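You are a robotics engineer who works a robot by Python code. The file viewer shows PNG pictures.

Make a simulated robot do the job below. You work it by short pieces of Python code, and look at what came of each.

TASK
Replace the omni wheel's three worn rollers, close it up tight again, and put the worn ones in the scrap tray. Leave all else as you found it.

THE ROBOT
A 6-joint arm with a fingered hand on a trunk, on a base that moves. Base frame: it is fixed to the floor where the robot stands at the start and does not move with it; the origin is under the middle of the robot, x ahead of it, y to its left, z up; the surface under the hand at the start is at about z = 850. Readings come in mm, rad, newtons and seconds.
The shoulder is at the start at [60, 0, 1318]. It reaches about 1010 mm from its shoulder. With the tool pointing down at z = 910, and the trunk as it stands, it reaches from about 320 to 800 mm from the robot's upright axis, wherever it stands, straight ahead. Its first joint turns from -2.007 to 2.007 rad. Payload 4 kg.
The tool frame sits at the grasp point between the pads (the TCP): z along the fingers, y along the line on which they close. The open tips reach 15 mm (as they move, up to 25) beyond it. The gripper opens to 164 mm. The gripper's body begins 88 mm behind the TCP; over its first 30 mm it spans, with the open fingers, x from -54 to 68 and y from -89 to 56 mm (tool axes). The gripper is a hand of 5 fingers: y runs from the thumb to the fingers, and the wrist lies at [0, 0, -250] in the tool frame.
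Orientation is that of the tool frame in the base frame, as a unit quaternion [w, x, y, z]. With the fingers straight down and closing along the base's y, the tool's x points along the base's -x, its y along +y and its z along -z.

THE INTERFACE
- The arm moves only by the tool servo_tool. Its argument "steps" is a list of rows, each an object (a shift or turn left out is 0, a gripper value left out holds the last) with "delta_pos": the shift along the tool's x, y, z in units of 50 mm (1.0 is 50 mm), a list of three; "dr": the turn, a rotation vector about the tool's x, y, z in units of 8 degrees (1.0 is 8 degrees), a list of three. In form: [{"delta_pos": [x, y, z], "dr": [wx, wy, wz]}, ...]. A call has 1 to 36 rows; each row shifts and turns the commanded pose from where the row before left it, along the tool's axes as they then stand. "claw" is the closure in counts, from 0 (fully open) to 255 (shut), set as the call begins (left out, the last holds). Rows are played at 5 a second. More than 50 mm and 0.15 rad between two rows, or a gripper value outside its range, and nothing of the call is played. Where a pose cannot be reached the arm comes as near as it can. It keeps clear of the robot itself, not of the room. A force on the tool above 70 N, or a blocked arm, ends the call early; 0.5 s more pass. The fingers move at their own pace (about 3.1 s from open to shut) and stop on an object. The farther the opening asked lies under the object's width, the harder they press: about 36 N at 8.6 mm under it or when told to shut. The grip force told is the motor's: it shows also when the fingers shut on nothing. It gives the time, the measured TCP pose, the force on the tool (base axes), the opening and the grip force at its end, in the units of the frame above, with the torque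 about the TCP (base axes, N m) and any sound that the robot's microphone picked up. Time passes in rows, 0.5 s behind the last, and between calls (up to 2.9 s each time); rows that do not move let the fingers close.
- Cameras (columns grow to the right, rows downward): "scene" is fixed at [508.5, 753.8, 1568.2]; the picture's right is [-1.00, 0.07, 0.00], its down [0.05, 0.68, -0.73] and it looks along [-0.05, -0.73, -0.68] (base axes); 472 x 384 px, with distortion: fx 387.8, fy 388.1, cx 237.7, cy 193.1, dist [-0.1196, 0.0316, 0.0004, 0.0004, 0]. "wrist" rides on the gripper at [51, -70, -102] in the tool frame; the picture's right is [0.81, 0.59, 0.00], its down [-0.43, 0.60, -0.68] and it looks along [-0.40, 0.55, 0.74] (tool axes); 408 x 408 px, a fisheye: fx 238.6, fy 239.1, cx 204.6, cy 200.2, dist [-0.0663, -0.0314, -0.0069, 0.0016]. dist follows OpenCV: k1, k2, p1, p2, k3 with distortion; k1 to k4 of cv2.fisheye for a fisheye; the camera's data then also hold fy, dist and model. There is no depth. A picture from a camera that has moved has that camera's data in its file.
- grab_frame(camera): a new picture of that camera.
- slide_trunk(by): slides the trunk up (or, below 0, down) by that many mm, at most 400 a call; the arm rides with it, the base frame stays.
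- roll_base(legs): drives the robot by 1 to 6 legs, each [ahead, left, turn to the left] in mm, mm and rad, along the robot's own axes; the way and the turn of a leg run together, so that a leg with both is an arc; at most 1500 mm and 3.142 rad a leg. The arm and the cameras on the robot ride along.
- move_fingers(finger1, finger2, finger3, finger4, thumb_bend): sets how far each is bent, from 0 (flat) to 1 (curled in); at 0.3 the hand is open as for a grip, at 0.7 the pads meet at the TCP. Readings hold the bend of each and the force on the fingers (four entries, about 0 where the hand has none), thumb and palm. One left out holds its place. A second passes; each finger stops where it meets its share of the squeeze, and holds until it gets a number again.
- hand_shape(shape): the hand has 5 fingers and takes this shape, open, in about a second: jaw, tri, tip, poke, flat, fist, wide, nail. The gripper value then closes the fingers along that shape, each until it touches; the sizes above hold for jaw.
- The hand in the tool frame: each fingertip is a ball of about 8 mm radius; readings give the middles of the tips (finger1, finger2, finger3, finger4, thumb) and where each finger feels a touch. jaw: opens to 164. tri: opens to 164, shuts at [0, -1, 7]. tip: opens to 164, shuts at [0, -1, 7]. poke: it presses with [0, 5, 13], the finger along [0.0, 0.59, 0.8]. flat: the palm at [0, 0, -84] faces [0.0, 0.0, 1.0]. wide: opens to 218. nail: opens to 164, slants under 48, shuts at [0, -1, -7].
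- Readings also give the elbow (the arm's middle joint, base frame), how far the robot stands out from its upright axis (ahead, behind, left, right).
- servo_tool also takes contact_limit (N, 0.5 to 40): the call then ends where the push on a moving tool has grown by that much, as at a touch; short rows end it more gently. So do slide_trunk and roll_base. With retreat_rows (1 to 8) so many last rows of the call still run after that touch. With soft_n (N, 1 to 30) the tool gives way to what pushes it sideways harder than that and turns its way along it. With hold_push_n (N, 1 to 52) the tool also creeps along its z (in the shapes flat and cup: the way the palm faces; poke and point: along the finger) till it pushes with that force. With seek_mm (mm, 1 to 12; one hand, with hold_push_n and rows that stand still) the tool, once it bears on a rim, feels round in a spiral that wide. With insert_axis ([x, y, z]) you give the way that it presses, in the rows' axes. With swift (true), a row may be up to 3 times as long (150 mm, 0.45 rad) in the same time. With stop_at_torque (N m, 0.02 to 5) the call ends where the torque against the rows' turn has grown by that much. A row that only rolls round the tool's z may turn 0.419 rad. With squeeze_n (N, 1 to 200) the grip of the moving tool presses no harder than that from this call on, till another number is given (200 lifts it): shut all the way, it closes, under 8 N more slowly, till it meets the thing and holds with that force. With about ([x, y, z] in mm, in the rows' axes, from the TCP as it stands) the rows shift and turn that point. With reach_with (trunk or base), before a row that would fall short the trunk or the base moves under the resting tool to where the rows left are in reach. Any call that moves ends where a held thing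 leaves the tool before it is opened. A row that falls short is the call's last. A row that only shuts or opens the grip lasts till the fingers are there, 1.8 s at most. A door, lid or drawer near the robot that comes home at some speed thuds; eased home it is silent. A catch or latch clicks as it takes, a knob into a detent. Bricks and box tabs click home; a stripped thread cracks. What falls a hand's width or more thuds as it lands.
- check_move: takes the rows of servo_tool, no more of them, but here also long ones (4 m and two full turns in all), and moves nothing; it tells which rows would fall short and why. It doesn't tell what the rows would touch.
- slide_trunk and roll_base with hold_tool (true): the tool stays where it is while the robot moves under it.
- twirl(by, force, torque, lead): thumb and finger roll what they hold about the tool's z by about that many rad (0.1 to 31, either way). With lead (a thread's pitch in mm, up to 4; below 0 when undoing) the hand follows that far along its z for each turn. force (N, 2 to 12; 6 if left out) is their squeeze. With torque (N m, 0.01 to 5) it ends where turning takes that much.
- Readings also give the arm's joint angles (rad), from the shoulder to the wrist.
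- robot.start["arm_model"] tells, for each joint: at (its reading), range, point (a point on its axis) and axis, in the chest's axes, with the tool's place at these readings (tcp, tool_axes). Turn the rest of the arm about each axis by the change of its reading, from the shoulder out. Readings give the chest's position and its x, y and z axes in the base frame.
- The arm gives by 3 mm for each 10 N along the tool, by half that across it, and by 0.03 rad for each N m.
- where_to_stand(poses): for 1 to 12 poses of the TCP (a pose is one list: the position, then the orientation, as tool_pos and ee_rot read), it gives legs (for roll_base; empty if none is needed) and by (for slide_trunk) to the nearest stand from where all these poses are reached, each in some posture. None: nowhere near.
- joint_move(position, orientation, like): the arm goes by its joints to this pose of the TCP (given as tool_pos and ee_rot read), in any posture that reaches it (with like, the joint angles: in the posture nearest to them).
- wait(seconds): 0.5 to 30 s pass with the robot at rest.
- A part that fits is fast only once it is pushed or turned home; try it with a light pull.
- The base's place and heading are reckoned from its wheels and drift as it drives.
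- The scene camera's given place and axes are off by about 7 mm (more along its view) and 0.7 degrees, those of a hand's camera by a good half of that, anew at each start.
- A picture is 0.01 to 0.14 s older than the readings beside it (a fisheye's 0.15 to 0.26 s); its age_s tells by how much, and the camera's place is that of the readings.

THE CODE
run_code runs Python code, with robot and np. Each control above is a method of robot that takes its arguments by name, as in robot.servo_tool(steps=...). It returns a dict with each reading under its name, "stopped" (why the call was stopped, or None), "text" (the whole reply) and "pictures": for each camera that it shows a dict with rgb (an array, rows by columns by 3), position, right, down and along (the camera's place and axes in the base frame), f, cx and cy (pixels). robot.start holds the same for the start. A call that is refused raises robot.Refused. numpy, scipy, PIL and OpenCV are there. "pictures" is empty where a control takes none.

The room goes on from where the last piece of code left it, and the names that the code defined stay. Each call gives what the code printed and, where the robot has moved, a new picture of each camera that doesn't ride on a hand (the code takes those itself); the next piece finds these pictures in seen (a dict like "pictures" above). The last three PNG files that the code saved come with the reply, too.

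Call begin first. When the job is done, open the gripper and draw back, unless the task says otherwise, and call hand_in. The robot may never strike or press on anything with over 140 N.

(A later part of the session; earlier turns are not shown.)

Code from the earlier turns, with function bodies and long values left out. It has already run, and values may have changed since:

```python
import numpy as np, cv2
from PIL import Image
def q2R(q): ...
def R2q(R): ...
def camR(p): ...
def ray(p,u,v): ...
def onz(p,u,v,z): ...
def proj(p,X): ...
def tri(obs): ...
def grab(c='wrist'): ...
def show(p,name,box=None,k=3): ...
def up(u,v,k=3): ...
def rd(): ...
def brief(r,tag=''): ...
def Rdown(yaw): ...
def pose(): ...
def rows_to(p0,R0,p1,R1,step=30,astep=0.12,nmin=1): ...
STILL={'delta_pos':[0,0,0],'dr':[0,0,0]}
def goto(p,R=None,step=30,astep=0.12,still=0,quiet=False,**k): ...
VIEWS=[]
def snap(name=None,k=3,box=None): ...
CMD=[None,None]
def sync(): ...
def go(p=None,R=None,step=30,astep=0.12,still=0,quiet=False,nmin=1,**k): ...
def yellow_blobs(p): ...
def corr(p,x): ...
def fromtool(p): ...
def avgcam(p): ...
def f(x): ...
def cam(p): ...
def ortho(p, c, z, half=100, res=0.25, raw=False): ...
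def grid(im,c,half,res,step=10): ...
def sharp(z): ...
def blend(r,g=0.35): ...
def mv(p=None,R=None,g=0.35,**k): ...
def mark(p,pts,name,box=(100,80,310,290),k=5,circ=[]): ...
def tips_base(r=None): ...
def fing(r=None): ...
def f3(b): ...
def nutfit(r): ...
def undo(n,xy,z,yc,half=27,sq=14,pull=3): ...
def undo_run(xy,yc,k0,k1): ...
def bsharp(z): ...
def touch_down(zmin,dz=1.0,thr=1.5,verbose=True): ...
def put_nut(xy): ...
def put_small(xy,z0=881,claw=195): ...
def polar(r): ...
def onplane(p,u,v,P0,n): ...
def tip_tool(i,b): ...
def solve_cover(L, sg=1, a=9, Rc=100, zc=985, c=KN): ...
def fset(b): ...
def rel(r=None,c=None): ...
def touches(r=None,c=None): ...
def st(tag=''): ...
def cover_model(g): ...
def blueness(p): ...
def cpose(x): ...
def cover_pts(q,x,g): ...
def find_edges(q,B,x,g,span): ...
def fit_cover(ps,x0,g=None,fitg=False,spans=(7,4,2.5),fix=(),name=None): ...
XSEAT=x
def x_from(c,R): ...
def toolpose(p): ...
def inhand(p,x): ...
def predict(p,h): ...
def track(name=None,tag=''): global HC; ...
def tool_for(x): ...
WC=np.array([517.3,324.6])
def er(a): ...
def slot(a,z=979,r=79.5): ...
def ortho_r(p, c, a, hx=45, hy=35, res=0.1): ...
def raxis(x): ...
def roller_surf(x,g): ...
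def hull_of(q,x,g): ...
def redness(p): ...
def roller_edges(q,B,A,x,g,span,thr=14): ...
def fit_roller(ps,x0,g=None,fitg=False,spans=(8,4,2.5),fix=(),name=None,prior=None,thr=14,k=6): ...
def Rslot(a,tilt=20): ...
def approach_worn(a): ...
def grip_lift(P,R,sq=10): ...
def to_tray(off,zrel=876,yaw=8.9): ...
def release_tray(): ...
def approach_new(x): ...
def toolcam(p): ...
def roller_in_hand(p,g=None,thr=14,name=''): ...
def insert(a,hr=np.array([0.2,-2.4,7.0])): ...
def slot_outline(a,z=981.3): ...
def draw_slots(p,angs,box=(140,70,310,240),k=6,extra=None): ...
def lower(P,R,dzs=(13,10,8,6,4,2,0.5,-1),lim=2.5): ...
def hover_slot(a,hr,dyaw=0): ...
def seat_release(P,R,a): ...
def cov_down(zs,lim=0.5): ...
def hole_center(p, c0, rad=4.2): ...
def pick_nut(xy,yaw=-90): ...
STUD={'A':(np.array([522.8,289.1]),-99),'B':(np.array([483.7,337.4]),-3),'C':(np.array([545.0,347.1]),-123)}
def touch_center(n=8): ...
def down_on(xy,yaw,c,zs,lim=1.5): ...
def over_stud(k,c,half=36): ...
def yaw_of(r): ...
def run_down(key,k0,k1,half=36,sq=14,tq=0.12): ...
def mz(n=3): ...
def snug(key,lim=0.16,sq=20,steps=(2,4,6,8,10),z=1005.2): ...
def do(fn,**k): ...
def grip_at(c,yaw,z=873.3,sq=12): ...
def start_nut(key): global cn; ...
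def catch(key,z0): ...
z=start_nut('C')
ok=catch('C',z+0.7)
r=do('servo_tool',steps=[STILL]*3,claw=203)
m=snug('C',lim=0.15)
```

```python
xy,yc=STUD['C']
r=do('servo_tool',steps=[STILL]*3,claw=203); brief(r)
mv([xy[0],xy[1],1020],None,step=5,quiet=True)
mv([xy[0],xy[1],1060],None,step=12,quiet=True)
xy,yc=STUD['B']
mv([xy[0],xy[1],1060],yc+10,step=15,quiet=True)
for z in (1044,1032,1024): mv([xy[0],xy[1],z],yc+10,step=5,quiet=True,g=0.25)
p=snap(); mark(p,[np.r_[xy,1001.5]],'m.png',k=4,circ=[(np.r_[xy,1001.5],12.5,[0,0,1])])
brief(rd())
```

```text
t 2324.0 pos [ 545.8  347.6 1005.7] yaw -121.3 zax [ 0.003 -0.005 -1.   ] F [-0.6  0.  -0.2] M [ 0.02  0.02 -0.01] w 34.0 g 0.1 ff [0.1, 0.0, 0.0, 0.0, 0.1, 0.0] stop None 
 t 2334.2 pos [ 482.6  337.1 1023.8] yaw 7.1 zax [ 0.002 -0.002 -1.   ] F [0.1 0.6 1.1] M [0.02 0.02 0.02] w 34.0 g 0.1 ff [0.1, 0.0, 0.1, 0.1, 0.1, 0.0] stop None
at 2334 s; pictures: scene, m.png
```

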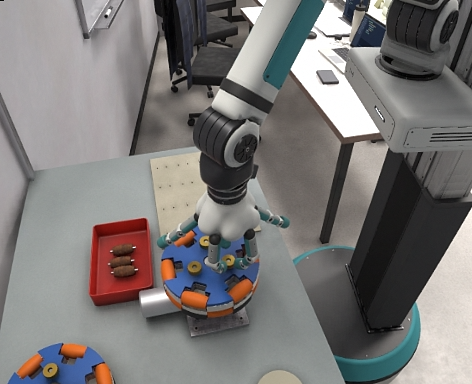

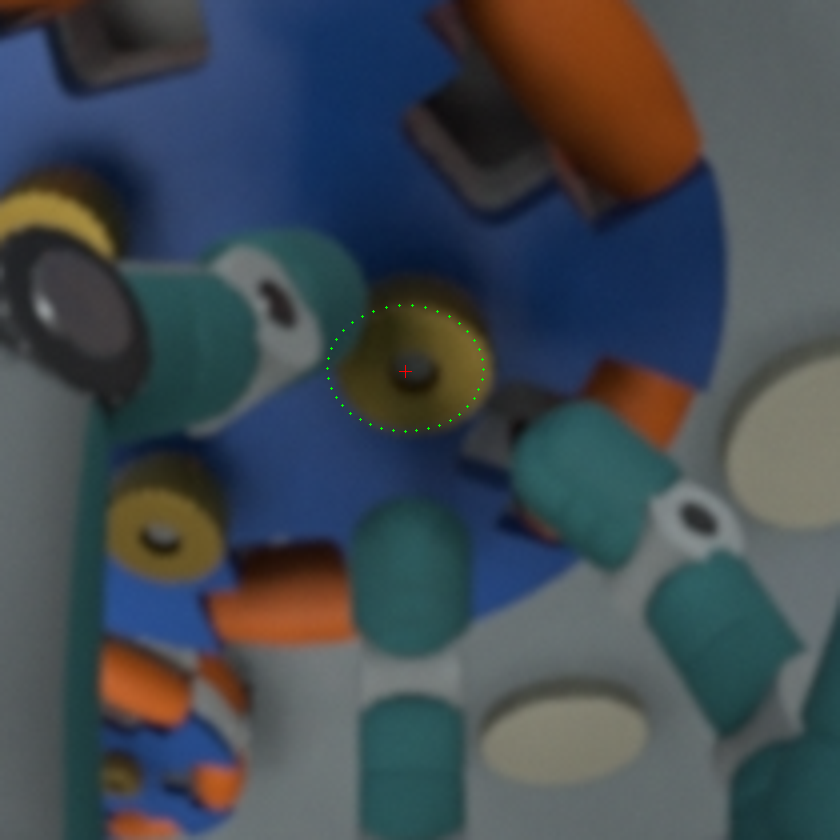

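```python
xy,yc=STUD['B']
for z in (1016,1010): r=mv([xy[0],xy[1],z],yc+10,step=4,g=0.25,still=2)
m=snug('B',lim=0.145); print(m)
```

```text
cmd [ 483.7  337.4 1016. ] t 2335.0 pos [ 484.2  337.5 1017.1] yaw 7.1 zax [ 0.002  0.    -1.   ] F [ 0.5 -0.7  0.5] M [ 0.02 -0.01 -0.03] w 34.0 g 0.1 ff [0.1, 0.0, 0.0, 0.0, 0.0, 0.0] stop None 
cmd [ 483.7  337.4 1010. ] t 2336.0 pos [ 483.9  337.4 1011.4] yaw 7.1 zax [ 0.002 -0.002 -1.   ] F [-0.9  0.6 -0.1] M [0.   0.04 0.03] w 34.0 g 0.0 ff [0.1, 0.0, 0.0, 0.0, 0.0, 0.0] stop None 
grip 19.7 [484.2, 337.1, 1004.1] Mz 0.020 [0.0, 11.7, 10.9, 0.0, 17.0, 0.1]
   2 1.7 Mz 0.067 F [3.25, -0.42, 0.25] [0.0, 11.9, 10.8, 0.0, 18.3, 0.0] ang [ 53. 126. -92.] [] 
   4 3.9 Mz 0.070 F [2.7, -0.29, 0.17] [0.0, 12.4, 11.7, 0.1, 18.5, 0.1] ang [ 53. 126. -92.] [] 
   6 5.6 Mz 0.090 F [0.46, -0.59, 0.47] [0.1, 12.8, 11.3, 0.0, 18.3, 0.0] ang [ 53. 126. -92.] [] 
   8 7.8 Mz 0.103 F [-1.42, -0.17, 0.19] [0.0, 12.1, 12.8, 0.1, 17.4, 0.0] ang [ 52. 126. -92.] [] 
   10 9.6 Mz 0.083 F [-1.97, 0.23, 0.49] [0.0, 12.1, 12.7, 0.0, 16.3, 0.0] ang [ 54. 125. -92.] [] 
0.08333333333333333
at 2350 s; pictures: scene
```

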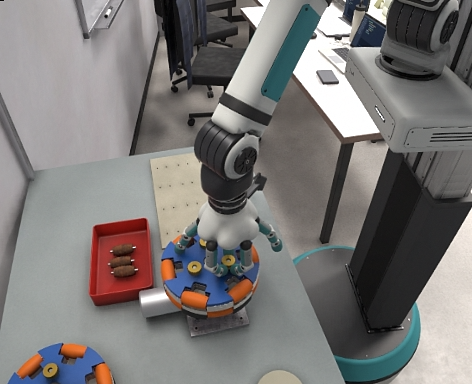

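```python
xy,yc=STUD['B']
pa=snap()
for d in (12,14,16,18,20):
    r=go([xy[0],xy[1],1005.2],yc+10-d,quiet=True); m=mz(4); r=rd(); 
    T=np.array([r['touch'][i] if r['touch'][i] is not None else [np.nan]*3 for i in (1,2,4)])
    print(d,'%.1f'%((yc+10-yaw_of(r)+180)%360-180),'Mz %.3f'%m,r['mean force'],r['finger forces'],np.round(T,1).tolist())
    if m>0.15: break
pb=snap()
Image.fromarray(np.hstack([mark(pa,[],None,box=(160,140,260,240),k=8),mark(pb,[],None,box=(160,140,260,240),k=8)])).save('m.png')
```

```text
12 11.9 Mz 0.128 [-2.06, 0.48, 0.22] [0.1, 11.2, 12.6, 0.0, 16.6, 0.1] [[7.1, 11.2, 5.8], [-8.2, 11.1, 6.3], [-1.2, -13.3, 5.5]]
14 13.9 Mz 0.158 [-3.41, 3.41, -0.2] [0.0, 12.8, 12.8, 0.1, 16.0, 0.1] [[6.9, 11.0, 5.9], [-7.9, 11.0, 5.8], [-0.4, -12.0, 5.8]]
at 2356 s; pictures: scene, m.png
```

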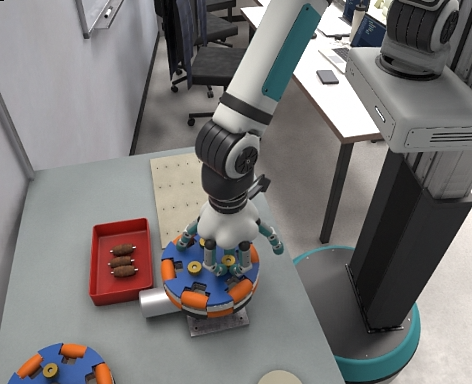

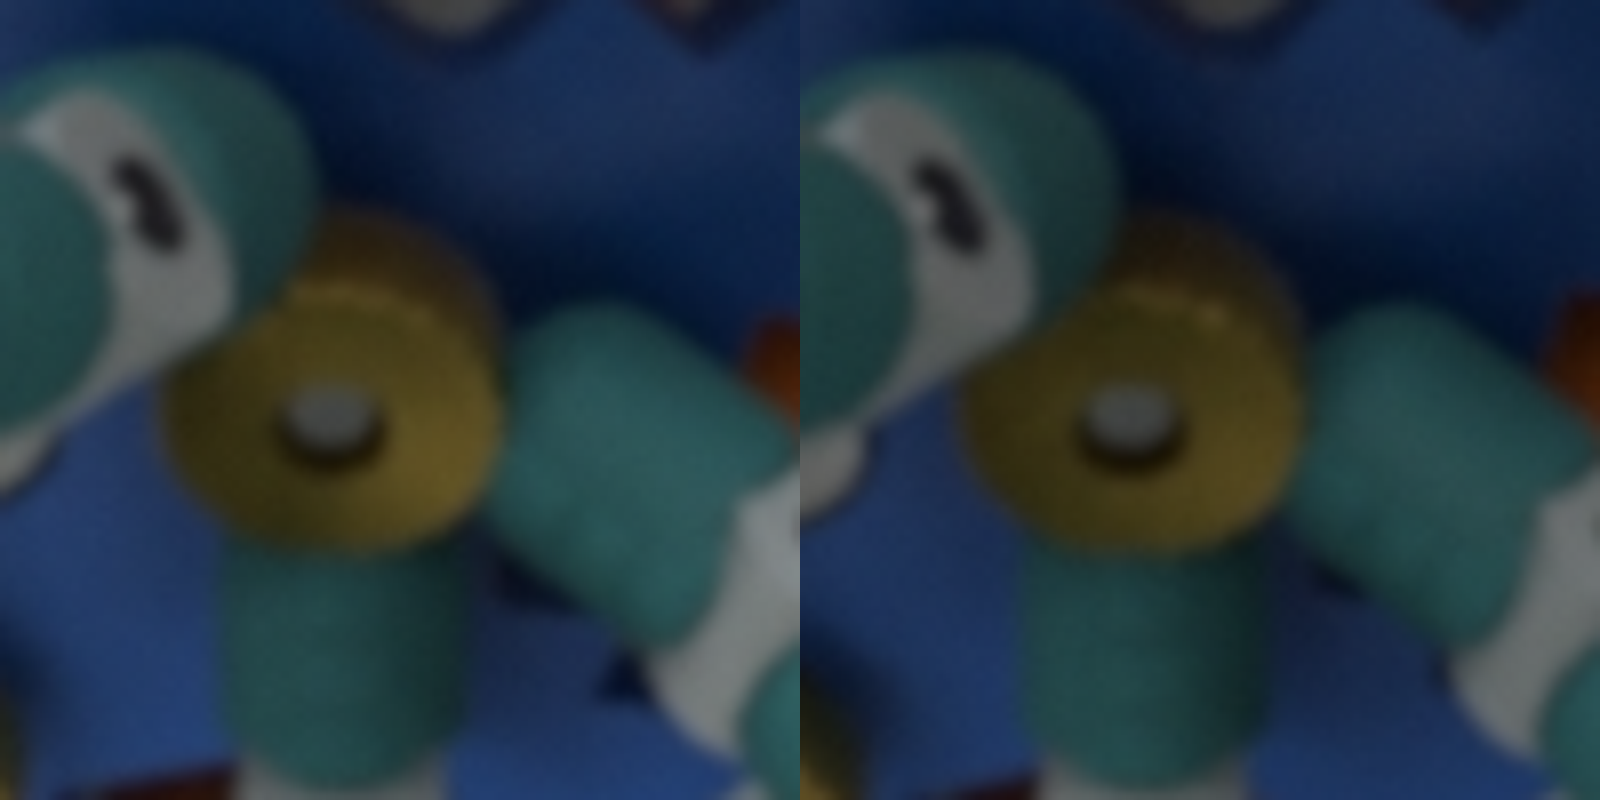

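```python
xy,yc=STUD['B']
r=do('servo_tool',steps=[STILL]*3,claw=203); brief(r)
mv([xy[0],xy[1],1020],None,step=5,quiet=True)
mv([xy[0],xy[1],1060],None,step=12,quiet=True)
mv([WC[0],WC[1],1060],-51,step=12,quiet=True)
pw=snap(); mark(pw,[np.r_[WC,987.8],np.r_[WC,995]],'m.png',k=4)
mv([446.5,-75,1060],-90,step=25,quiet=True,claw=195)
mv([446.5,-75,930],-90,step=15,quiet=True)
mv([446.5,-75,900],-90,step=8,quiet=True)
p=snap(); mark(p,[[446.5,-75,869]],'w.png',k=4,circ=[([446.5,-75,869],14,[0,0,1]),([446.5,-75,856],14,[0,0,1])]); brief(rd())
```

```text
t 2359.1 pos [ 483.4  336.8 1005.9] yaw -6.7 zax [-0.    -0.002 -1.   ] F [-0.6  0.1 -0.3] M [-0.04  0.   -0.03] w 34.6 g 0.1 ff [0.0, 0.0, 0.1, 0.1, 0.1, 0.0] stop None 
 t 2371.9 pos [444.5 -75.8 900.4] yaw -89.8 zax [-0.001  0.001 -1.   ] F [ 0.6  0.2 -0.1] M [0.01 0.   0.03] w 39.7 g 0.0 ff [0.0, 0.1, 0.0, 0.1, 0.1, 0.0] stop None
at 2372 s; pictures: scene, m.png, w.png
```

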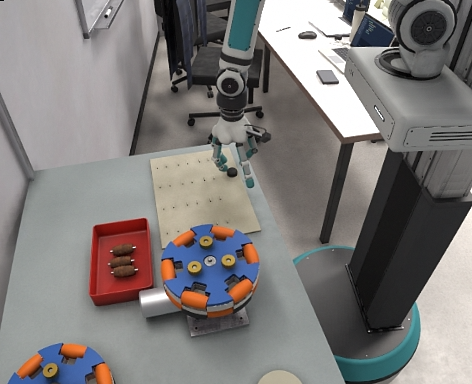

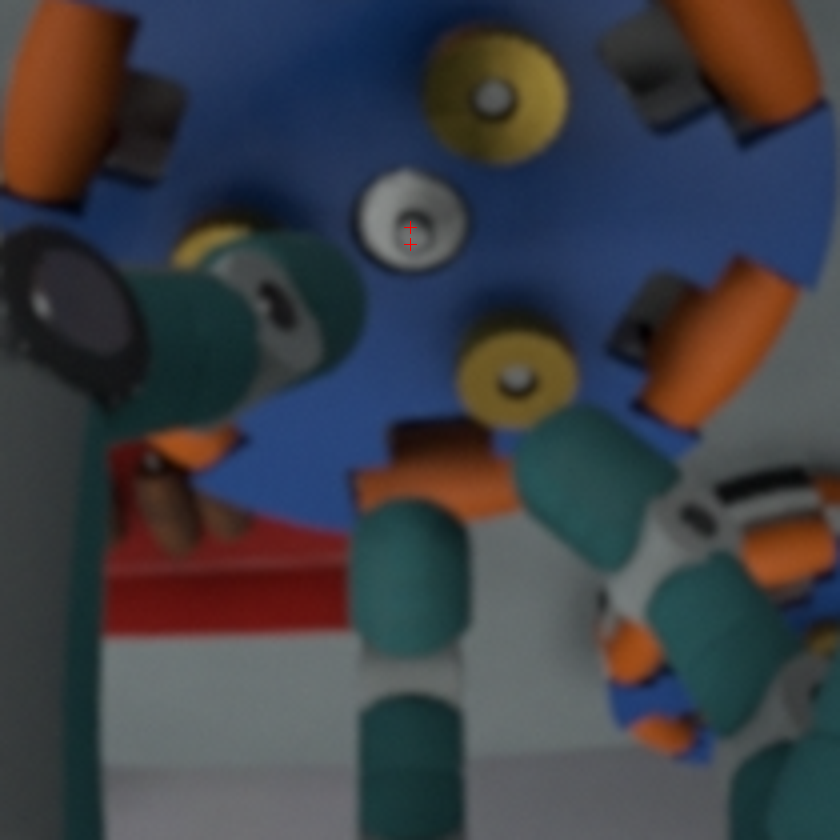

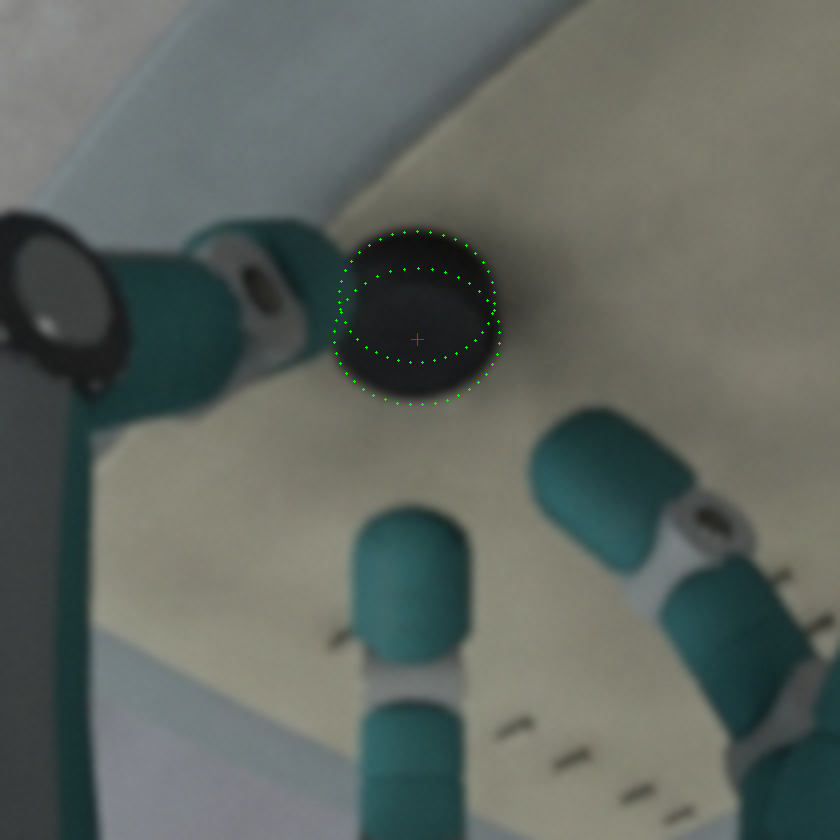

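```python
mv([446.5,-75,888],-90,step=5,quiet=True,g=0.25)
p=snap(); m1=mark(p,[[446.5,-75,869]],None,k=4,circ=[([446.5,-75,869],14,[0,0,1]),([446.5,-75,856],14,[0,0,1])])
ok=grip_at([446.5,-75],-90,z=872.6,sq=14); print(ok)
cn=touch_center()
p=snap(); m2=mark(p,[],None,k=4)
Image.fromarray(np.hstack([m1,m2])).save('m.png')
```

```text
cmd [446.5 -75.  872.6] t 2375.6 pos [446.4 -73.8 873.2] yaw -89.8 zax [-0.001  0.001 -1.   ] F [-0.2 -0.5 -0.9] M [0.02 0.01 0.  ] w 39.7 g 0.1 ff [0.0, 0.1, 0.1, 0.1, 0.0, 0.0] stop None 
 t 2377.8 pos [446.4 -73.8 873.2] yaw -89.8 zax [-0.001  0.001 -1.   ] F [ 0.3 -0.1 -0.3] M [-0.01 -0.02  0.01] w 27.6 g 14.3 ff [0.0, 6.9, 7.3, 0.0, 11.8, 0.1] stop None 
   bend [0.26, 0.64, 0.64, 0.2, 0.63] tips [[89.7, -30.1, 5.3], [11.7, 17.5, 5.7], [-12.8, 15.2, 6.4], [-95.7, -31.4, 2.9], [-0.1, -20.1, 5.8]] touch [None, [9.3, 11.8, 5.9], [-8.2, 12.0, 6.3], None, [0.3, -14.5, 5.7]]
True
touch centre [ 0.78 -0.19] r 14.9 z [6. 6. 6.]
at 2392 s; pictures: scene, m.png
```

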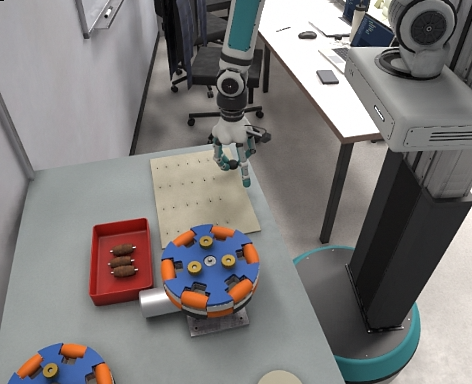

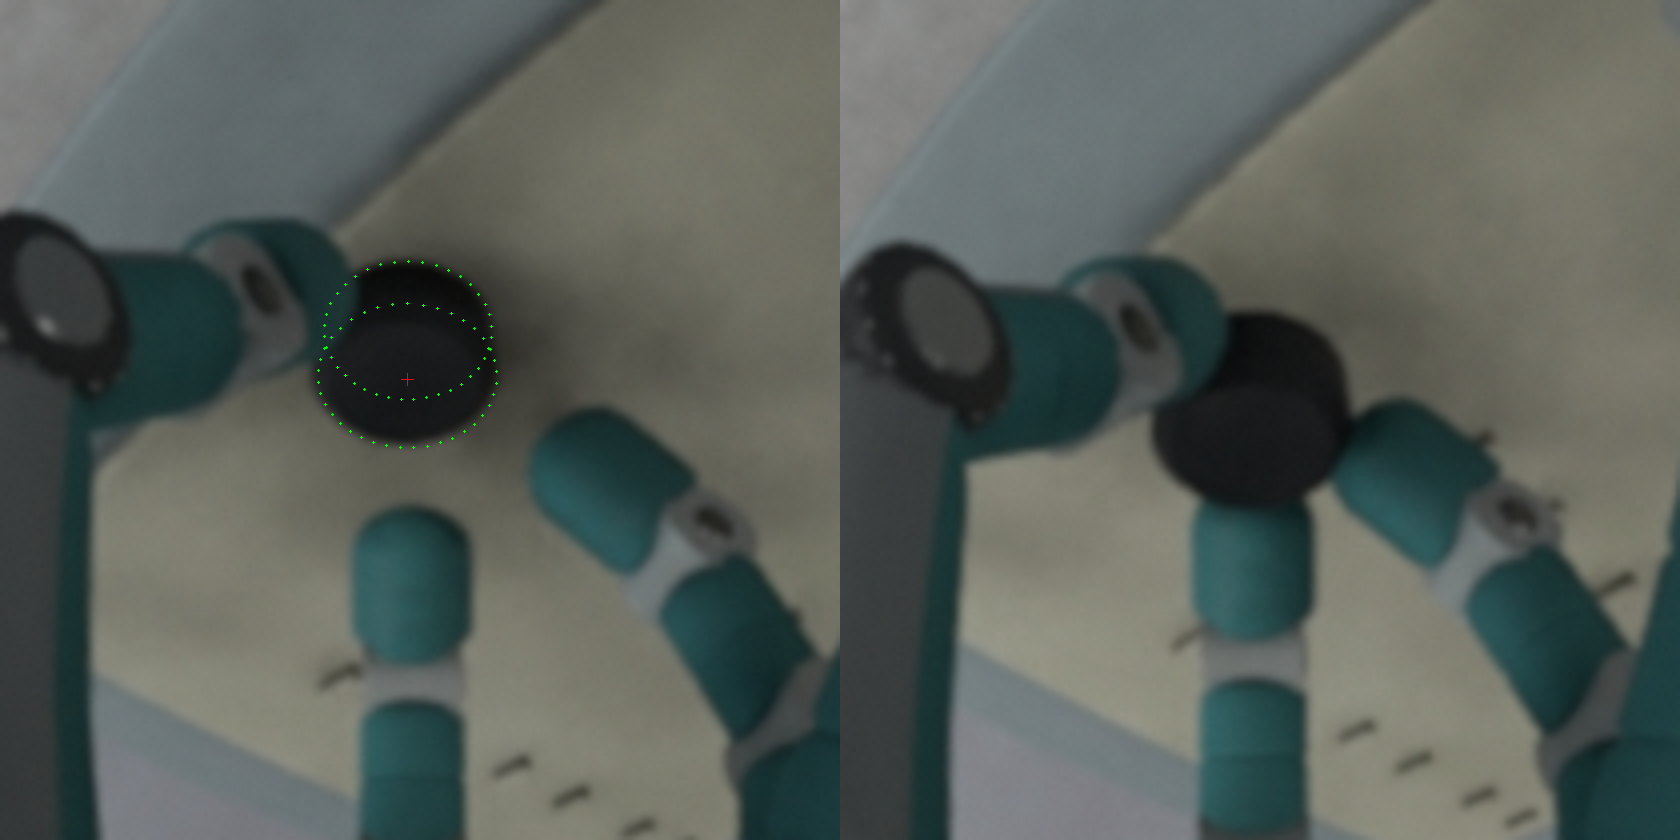

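```python
HUB=np.array([517.2,324.5]); R=Rdown(-51); o=R@np.r_[cn,0]; print(o)
mv([CMD[0][0],CMD[0][1],1060],None,step=15,quiet=True)
mv([HUB[0]-o[0],HUB[1]-o[1],1060],R,step=15,quiet=True)
for z in (1044,1036,1030,1025): mv([HUB[0]-o[0],HUB[1]-o[1],z],R,step=5,quiet=True,g=0.25)
p0=snap()
z,F=down_on(HUB,-51,cn,[1022,1020,1018.5,1017,1015.5,1014,1012.5,1011,1009.5,1008,1006.5,1005],lim=1.5)
p1=snap()
Image.fromarray(np.hstack([mark(p0,[np.r_[HUB,991]],None,k=4),mark(p1,[],None,k=4)])).save('m.png')
```

```text
[-0.64283517  0.48472325  0.        ]
   1022 [517.0, 325.7, 1022.5] [-0.27 -0.56 -0.58] [-0.05, -0.01, 0.03] [0.0, 5.2, 5.1, 0.0, 8.7, 0.0]  
   1020 [518.5, 325.2, 1018.8] [-0.29  0.31  0.14] [-0.03, 0.01, 0.0] [0.1, 5.3, 5.2, 0.0, 8.7, 0.1]  
   1018.5 [518.9, 324.8, 1018.2] [-0.54 -0.24  0.07] [0.03, 0.02, 0.02] [0.0, 5.2, 4.9, 0.1, 8.7, 0.0]  
   1017 [518.6, 323.6, 1016.2] [-0.06  0.2   0.03] [0.01, -0.03, 0.0] [0.1, 5.2, 4.3, 0.0, 8.3, 0.0]  
   1015.5 [516.8, 325.0, 1015.2] [ 0.28  0.18 -0.08] [-0.02, 0.0, 0.01] [0.0, 5.3, 4.4, 0.0, 8.3, 0.0]  
   1014 [519.2, 323.7, 1013.7] [ 0.02 -0.13 -0.27] [-0.05, -0.01, -0.06] [0.1, 5.3, 4.4, 0.1, 8.4, 0.0]  
   1012.5 [518.8, 324.9, 1013.3] [ 0.23  0.39 -0.03] [0.03, 0.02, 0.0] [0.1, 5.4, 4.4, 0.0, 8.4, 0.0]  
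   1011 [518.0, 324.6, 1010.5] [ 0.13 -0.04 -0.37] [0.02, 0.02, -0.01] [0.1, 5.2, 4.4, 0.1, 8.3, 0.0]  
   1009.5 [517.7, 325.1, 1010.0] [-0.59  0.29  0.  ] [0.0, 0.01, 0.03] [0.1, 5.4, 4.4, 0.0, 8.4, 0.0]  
   1008 [517.9, 324.1, 1007.7] [-0.55  0.21  1.16] [0.0, 0.0, -0.03] [0.0, 5.4, 4.2, 0.0, 8.5, 0.0]  
   1006.5 [519.1, 325.4, 1005.7] [-0.28  0.14  0.07] [0.01, 0.01, 0.03] [0.1, 5.6, 4.3, 0.0, 8.3, 0.0]  
   1005 [517.5, 325.5, 1004.9] [-0.45 -0.28 -0.07] [0.02, 0.01, 0.02] [0.0, 5.5, 5.0, 0.1, 9.0, 0.0]
at 2414 s; pictures: scene, m.png
```

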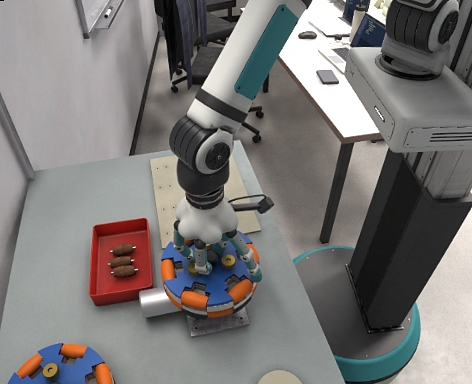

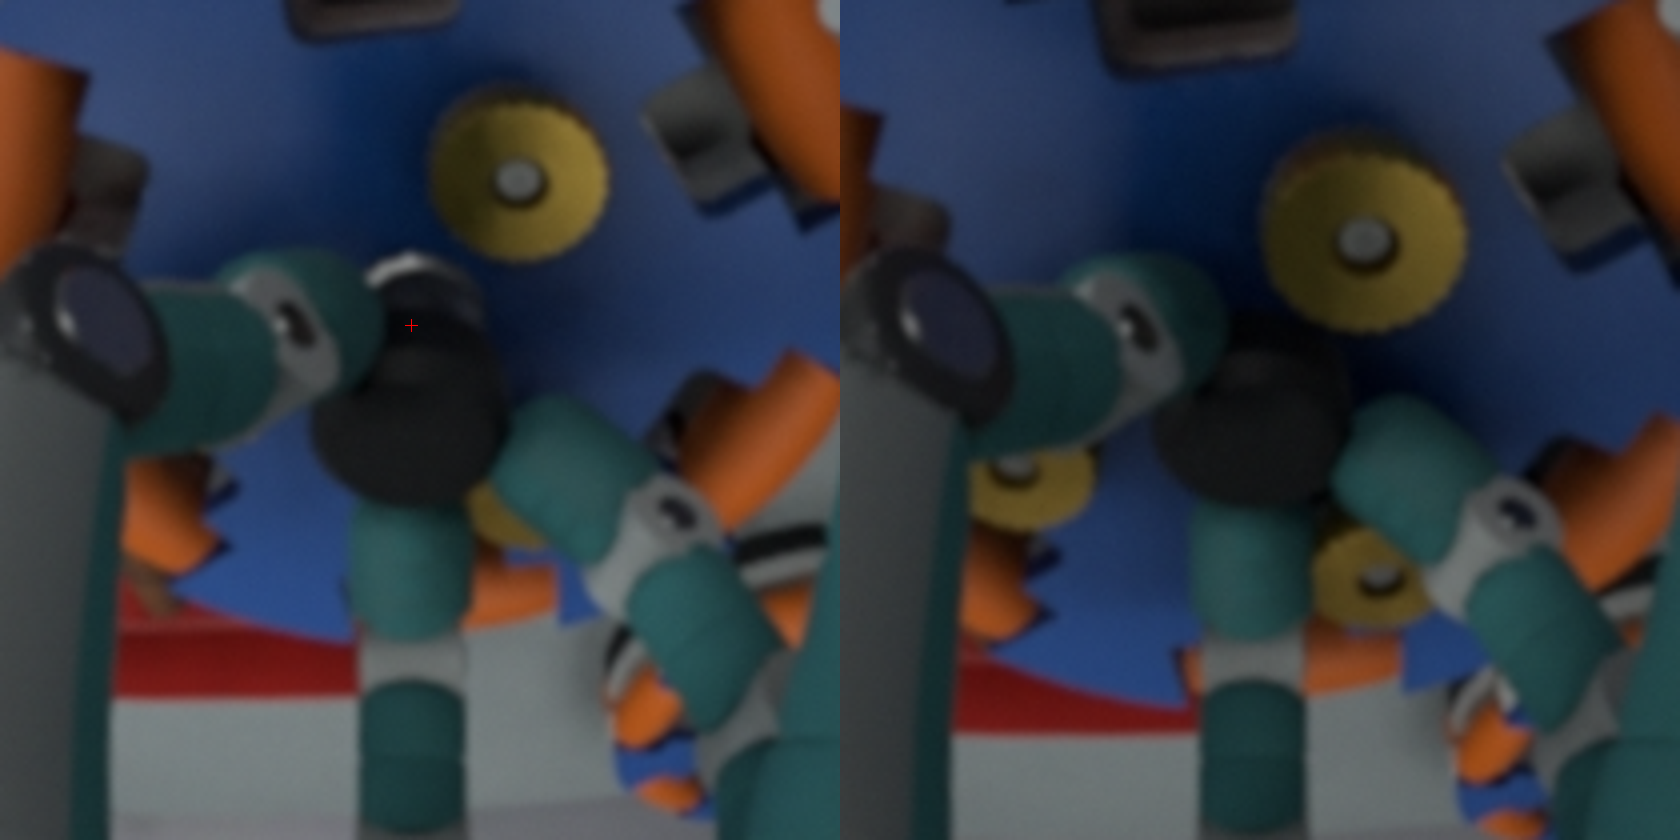

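```python
z,F=down_on(HUB,-51,cn,[1004.2,1003.4,1002.6,1001.8,1001.0],lim=4.0)
fing()
p1=snap(); mark(p1,[],'m.png',k=4)
```

```text
1004.2 [517.6, 323.6, 1004.9] [-0.14 -0.5   0.83] [0.01, 0.03, 0.01] [0.0, 5.7, 4.9, 0.0, 9.5, 0.1]  
   1003.4 [518.6, 324.8, 1004.4] [-0.77 -0.44  2.2 ] [-0.01, 0.02, 0.01] [0.0, 8.5, 7.4, 0.0, 13.6, 0.0]  
   1002.6 [518.5, 324.9, 1004.3] [-0.14 -0.75  2.78] [0.02, -0.03, 0.0] [0.1, 8.8, 7.7, 0.0, 14.0, 0.0]  
   >>> ['heard: snap'] {'heard': 'snap'}
   1001.8 [516.9, 324.7, 1002.4] [0.39 0.35 3.18] [0.05, -0.01, -0.01] [0.1, 6.9, 6.5, 0.0, 10.2, 0.0]  
   1001.0 [517.1, 324.6, 1002.6] [-0.1   0.04  3.49] [0.04, 0.01, 0.0] [0.0, 6.7, 7.0, 0.0, 10.3, 0.0]  
   bend [0.27, 0.65, 0.66, 0.21, 0.64] tips [[88.1, -28.9, 4.8], [11.2, 14.7, 4.7], [-10.2, 15.2, 5.7], [-95.1, -30.6, 2.8], [0.2, -17.9, 5.0]] touch [None, [9.0, 12.4, 5.0], [-8.7, 11.6, 4.8], None, [-0.3, -15.5, 5.7]]
at 2419 s; pictures: scene, m.png
```

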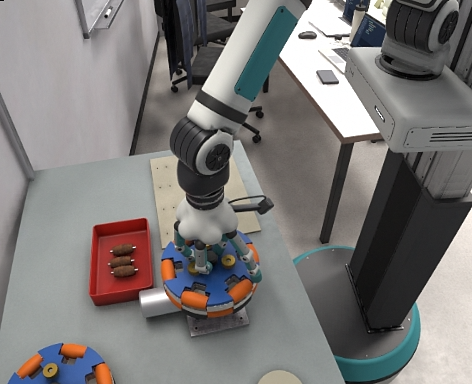

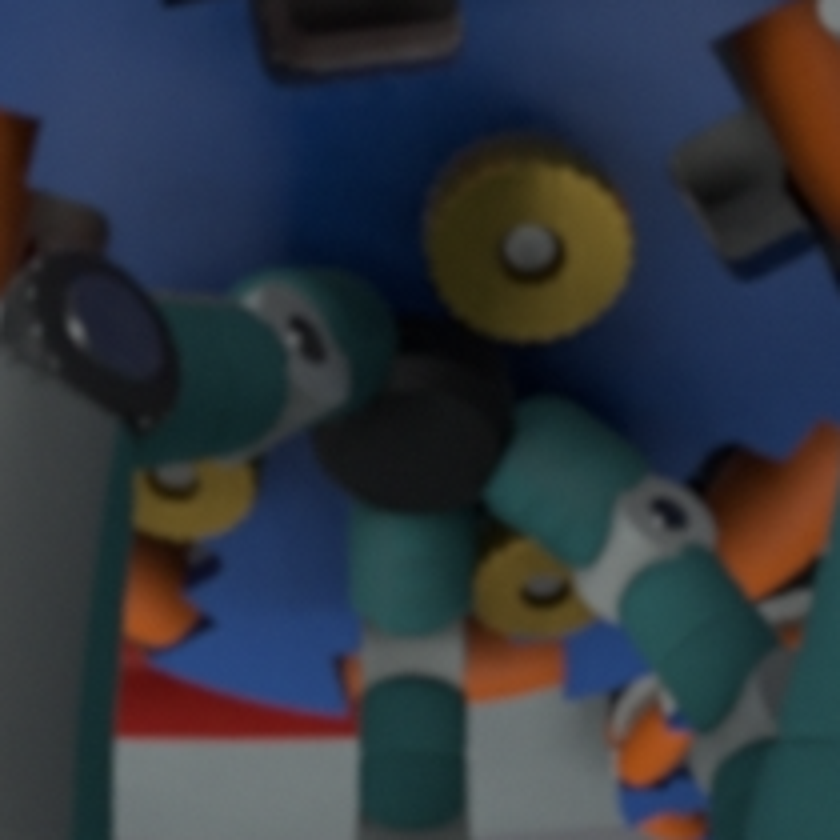

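```python
for z in (1002.3,1003.0,1003.6,1004.2,1004.8):
    r=go([CMD[0][0],CMD[0][1],z],None,still=2,quiet=True); print(z,r['tool_pos'],r['mean force'],r['finger forces'])
    if r['mean force'][2]<-1.3: break
for z in (1002.8,1001.8,1001.0):
    r=go([CMD[0][0],CMD[0][1],z],None,still=2,quiet=True); print(z,r['tool_pos'],r['mean force'],r['finger forces'])
r=go([CMD[0][0],CMD[0][1],1002.6],None,still=2,quiet=True); print(r['tool_pos'],r['mean force'])
```

```text
1002.3 [517.1, 324.6, 1002.6] [0.41, 0.52, 3.67] [0.1, 6.7, 7.0, 0.0, 10.3, 0.0]
1003.0 [517.1, 324.7, 1002.8] [-0.48, -0.55, 1.7] [0.1, 6.4, 6.6, 0.1, 10.2, 0.1]
1003.6 [517.1, 324.7, 1002.9] [0.25, -0.22, 1.57] [0.1, 6.4, 6.6, 0.0, 10.3, 0.0]
1004.2 [517.1, 324.7, 1002.9] [0.79, -0.32, 0.87] [0.0, 6.4, 6.7, 0.0, 10.2, 0.0]
1004.8 [518.2, 324.2, 1002.4] [0.42, 1.69, -0.81] [0.1, 5.1, 4.4, 0.0, 6.3, 0.0]
1002.8 [518.1, 324.3, 1002.1] [0.64, 0.74, 1.95] [0.1, 5.6, 4.6, 0.1, 7.6, 0.0]
1001.8 [518.9, 323.8, 1003.7] [1.85, 0.22, 4.0] [0.1, 7.6, 7.2, 0.1, 11.0, 0.0]
1001.0 [518.9, 323.8, 1003.7] [1.56, 0.24, 4.59] [0.0, 7.6, 7.2, 0.0, 10.8, 0.0]
[518.7, 323.7, 1003.8] [2.33, -0.77, 3.4]
at 2426 s; pictures: scene
```

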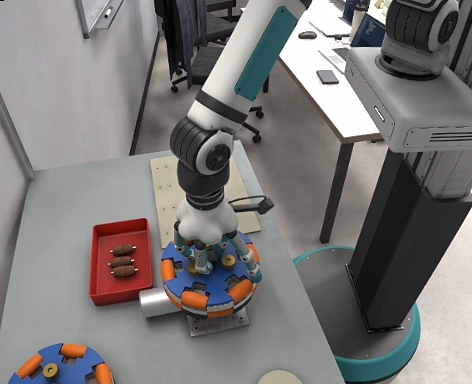

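```python
r=go([CMD[0][0],CMD[0][1],1004.2],None,still=2,quiet=True); print(r['tool_pos'],r['mean force'])
r=do('servo_tool',steps=[STILL]*4,claw=201); brief(r); fing()
if r['grip_force']<1:
    for z in (1007,1011,1016,1022): r=go([CMD[0][0],CMD[0][1],z],None,still=1)
    mv([CMD[0][0],CMD[0][1],1060],None,step=10,quiet=True)
    p=snap(); mark(p,[np.r_[HUB,1001]],'m.png',k=4,circ=[(np.r_[HUB,1001],14,[0,0,1]),(np.r_[HUB,987.8],14,[0,0,1])])
```

```text
[518.3, 324.0, 1004.2] [1.06, -0.48, -0.59]
 t 2428.4 pos [ 518.   324.1 1004.4] yaw -50.9 zax [-0.001 -0.002 -1.   ] F [ 0.5 -0.4  0.3] M [0.01 0.01 0.  ] w 34.1 g 0.0 ff [0.0, 0.3, 0.0, 0.0, 0.3, 0.1] stop None 
   bend [0.24, 0.63, 0.63, 0.19, 0.62] tips [[93.2, -30.2, 3.1], [14.9, 18.8, 5.9], [-14.2, 19.5, 5.7], [-98.8, -31.4, 1.2], [-0.1, -22.8, 5.4]] touch None
cmd [ 517.8  324.  1007. ] t 2428.9 pos [ 517.4  325.  1007.1] yaw -50.9 zax [-0.001 -0.002 -1.   ] F [-0.6 -1.   0. ] M [ 0.   -0.01 -0.01] w 34.1 g 0.0 ff [0.1, 0.2, 0.0, 0.1, 0.2, 0.0] stop None 
cmd [ 517.8  324.  1011. ] t 2429.8 pos [ 517.9  323.5 1010.4] yaw -50.9 zax [-0.001 -0.002 -1.   ] F [0.5 0.4 0.3] M [-0.01  0.01 -0.01] w 35.5 g 0.2 ff [0.1, 0.0, 0.0, 0.0, 0.0, 0.1] stop None 
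cmd [ 517.8  324.  1016. ] t 2430.6 pos [ 517.9  324.8 1016.2] yaw -50.9 zax [-0.001 -0.002 -1.   ] F [ 1.1 -0.2  0.6] M [ 0.01  0.01 -0.01] w 35.0 g 0.1 ff [0.0, 0.0, 0.0, 0.1, 0.0, 0.1] stop None 
cmd [ 517.8  324.  1022. ] t 2431.3 pos [ 516.8  322.9 1022.4] yaw -50.9 zax [-0.001 -0.002 -1.   ] F [0.1 0.6 0.2] M [ 0.01 -0.01  0.01] w 35.0 g 0.0 ff [0.0, 0.0, 0.0, 0.0, 0.0, 0.0] stop None
at 2433 s; pictures: scene, m.png
```

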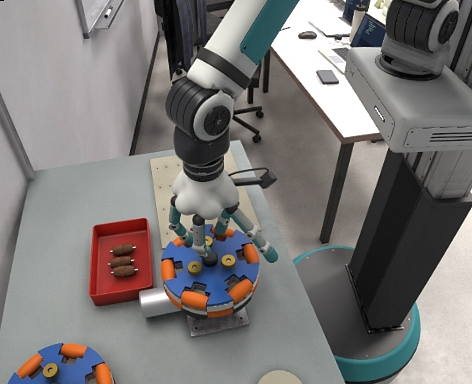

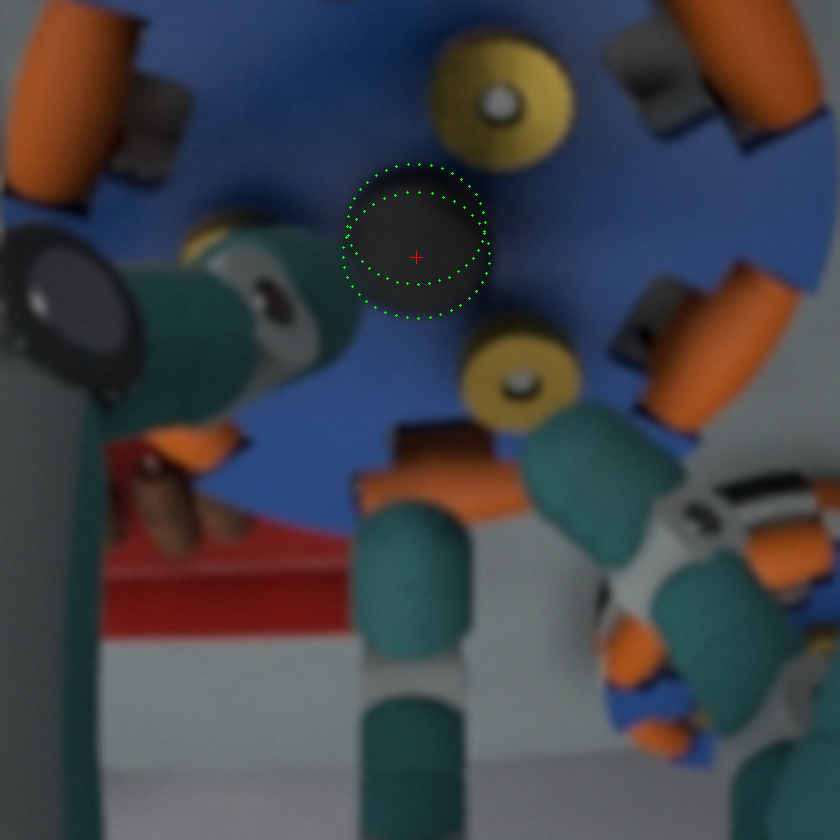

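```python
mv([HUB[0]+10,HUB[1],1110],-90,step=15,quiet=True)
r=do('servo_tool',steps=[STILL]*8,claw=120)
p=snap('w.png',k=3)
try:
    print(fit_cover([p],XSEAT))
except Exception as e: print('fit',e)
print(XSEAT)
for u,v,a in yellow_blobs(p): print(np.round(onz(cam(p),u,v,1000),1),a)
print(len(VIEWS)); 
for i,v in enumerate(VIEWS[:14]): print(i,v['tp'],np.round(v['tq'],3))
```

```text
(array([517.49970395, 323.91926927, 988.53840517,   0.00577464,  -0.01622451,   9.07683398]), array([91.22249589, 23.38320183, 66.26552147, 12.53628364, 51.28202273, 12.3       ]), 98, np.float64(0.2280844002264248))
[517.37649992 324.62800883 988.08992225  -0.0006025   -0.00337803   8.92660767]
[ 484.8  337.  1000. ] 544
[ 545.9  347.  1000. ] 488
[ 524.   288.8 1000. ] 455
199
0 [ 558.7  199.3 1160.5] [ 0.    -0.001  1.    -0.001]
1 [ 429.1  419.8 1158.7] [ 0.    -0.001  1.    -0.001]
2 [ 491.7  250.7 1100. ] [-0.003  0.004  1.     0.001]
3 [ 524.6  313.  1074.9] [0.002 0.    1.    0.   ]
4 [ 524.8  293.2 1060.8] [ 0.003 -0.385  0.923 -0.001]
5 [ 510.1  293.1 1051.5] [0.003 0.    1.    0.001]
6 [ 498.7  316.2 1061.9] [0.001 0.499 0.867 0.   ]
7 [ 514.3  335.8 1062. ] [0.001 0.866 0.5   0.   ]
8 [ 539.6  333.8 1062.2] [0.001 1.    0.001 0.003]
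9 [ 533.5  378.1 1093.3] [0.    0.966 0.259 0.003]
10 [ 523.7  313.4 1091.9] [0.003 0.706 0.708 0.003]
11 [ 474.1  285.4 1060.5] [0.003 0.259 0.966 0.002]
12 [ 470.    27.2 1081.9] [0.001 0.001 1.    0.001]
13 [501.  -42.1 981. ] [0.001 0.001 1.    0.001]
at 2438 s; pictures: scene, w.png
```

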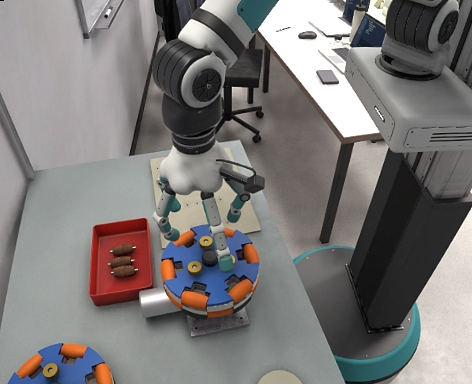

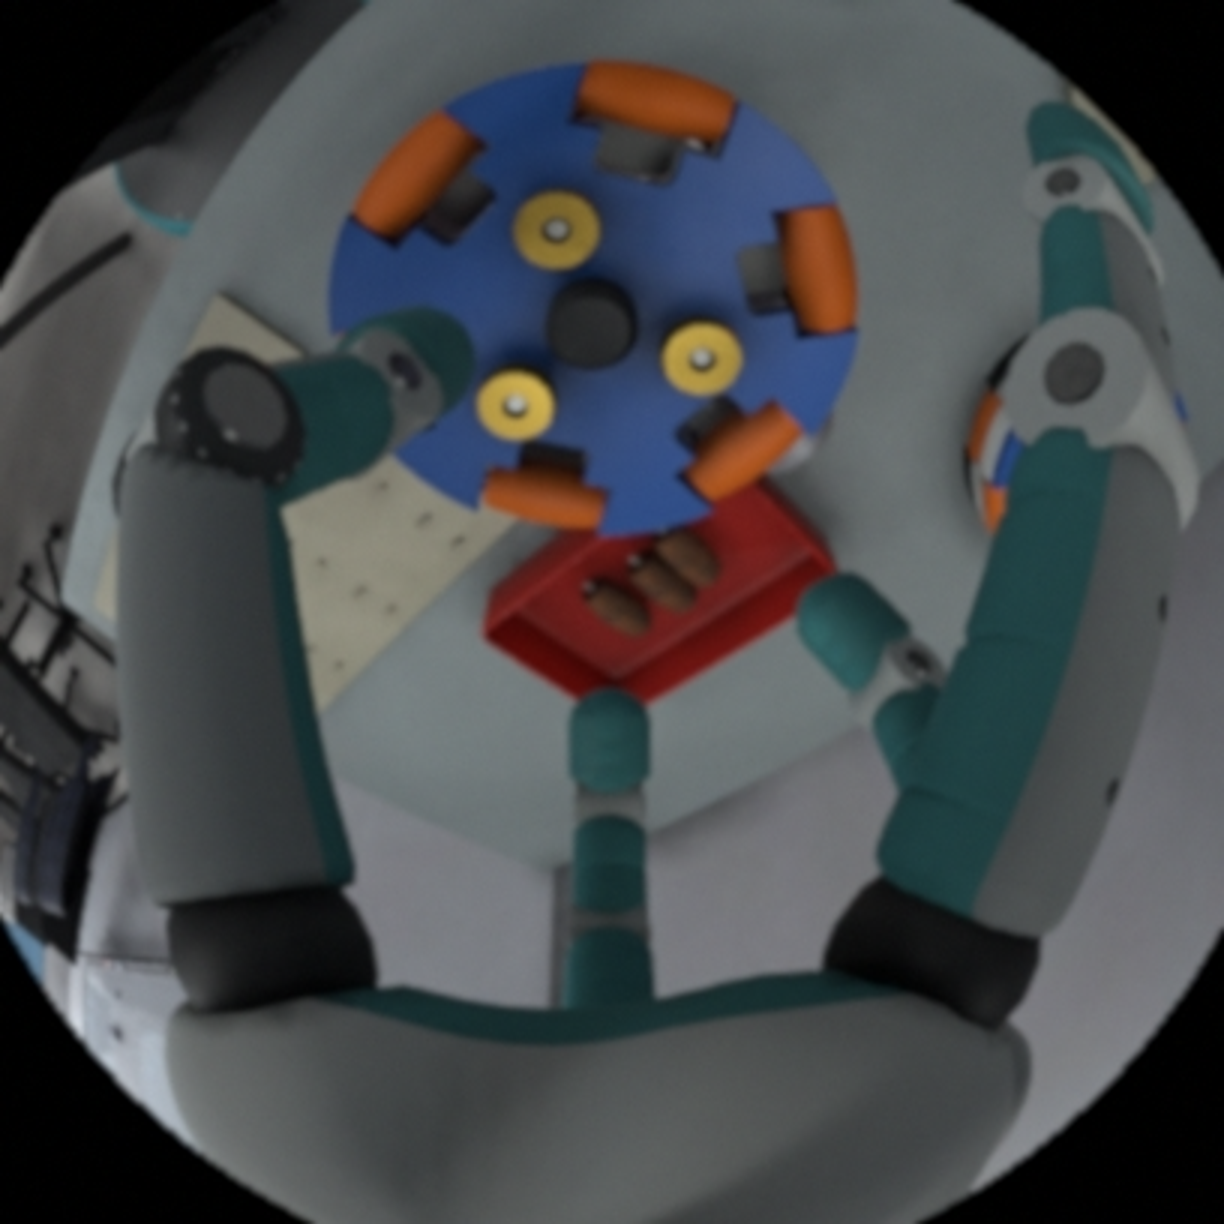

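```python
v=VIEWS[10]
mv(v['tp'],-90,step=8,quiet=True,g=0.2)
p=snap(); print(p['tp'])
box=(90,10,310,210)
pts=[np.r_[STUD[k][0],1001.5] for k in 'ABC']+[np.r_[HUB,1001]]
circ=[(np.r_[STUD[k][0],1001.5],12.5,[0,0,1]) for k in 'ABC']+[(np.r_[HUB,1001],14,[0,0,1])]
Image.fromarray(np.hstack([mark(v,pts,None,box=box,k=4,circ=circ),mark(p,pts,None,box=box,k=4,circ=circ)])).save('m.png')
```

```text
[ 522.   313.3 1091.4]
at 2439 s; pictures: scene, m.png
```

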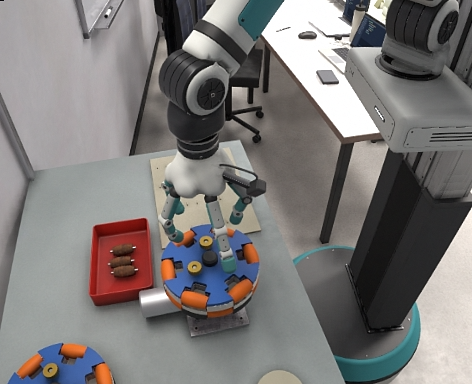

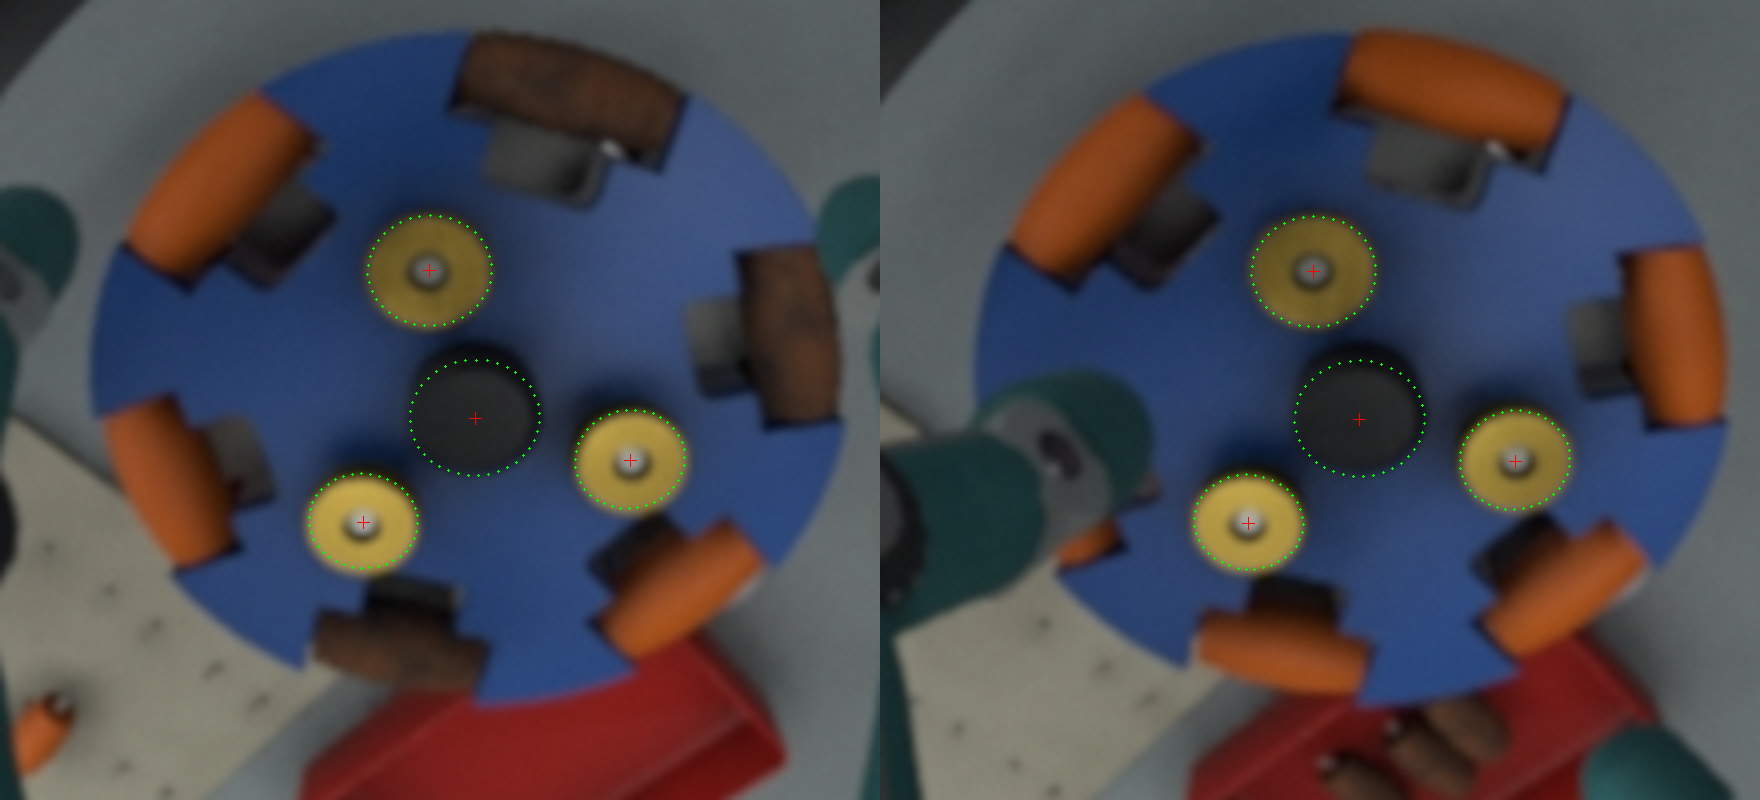

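```python
print(robot.start['tool_pos'],robot.start['ee_rot'])
mv([CMD[0][0],CMD[0][1],1150],None,step=15,quiet=True)
mv([480,20,1150],-45,step=25,quiet=True)
mv([470,0,1150],0,step=25,quiet=True)
r=do('hand_shape',shape='jaw'); r=do('servo_tool',steps=[STILL]*6,claw=0); brief(r)
s=grab('scene'); s0=robot.start['pictures']['scene']
im=np.hstack([s0['rgb'],s['rgb']]); Image.fromarray(im).resize((im.shape[1]*2,im.shape[0]*2),Image.BICUBIC).save('s.png')
a=np.array(Image.fromarray(s0['rgb']).crop((0,130,330,384)).resize((990,762),Image.BICUBIC)); b=np.array(Image.fromarray(s['rgb']).crop((0,130,330,384)).resize((990,762),Image.BICUBIC))
Image.fromarray(np.hstack([a,b])).save('s2.png')
```

```text
[607.7, -188.1, 1144.0] [0.0, -0.001, 1.0, 0.0]
 t 2447.6 pos [ 470.4    0.2 1149. ] yaw 0.0 zax [ 0.004  0.004 -1.   ] F [ 0.5 -0.1 -0.6] M [-0.01 -0.01  0.  ] w 163.7 g 0.0 ff [0.1, 0.0, 0.0, 0.0, 0.0, 0.0] stop None
at 2448 s; pictures: scene, s.png, s2.png
```

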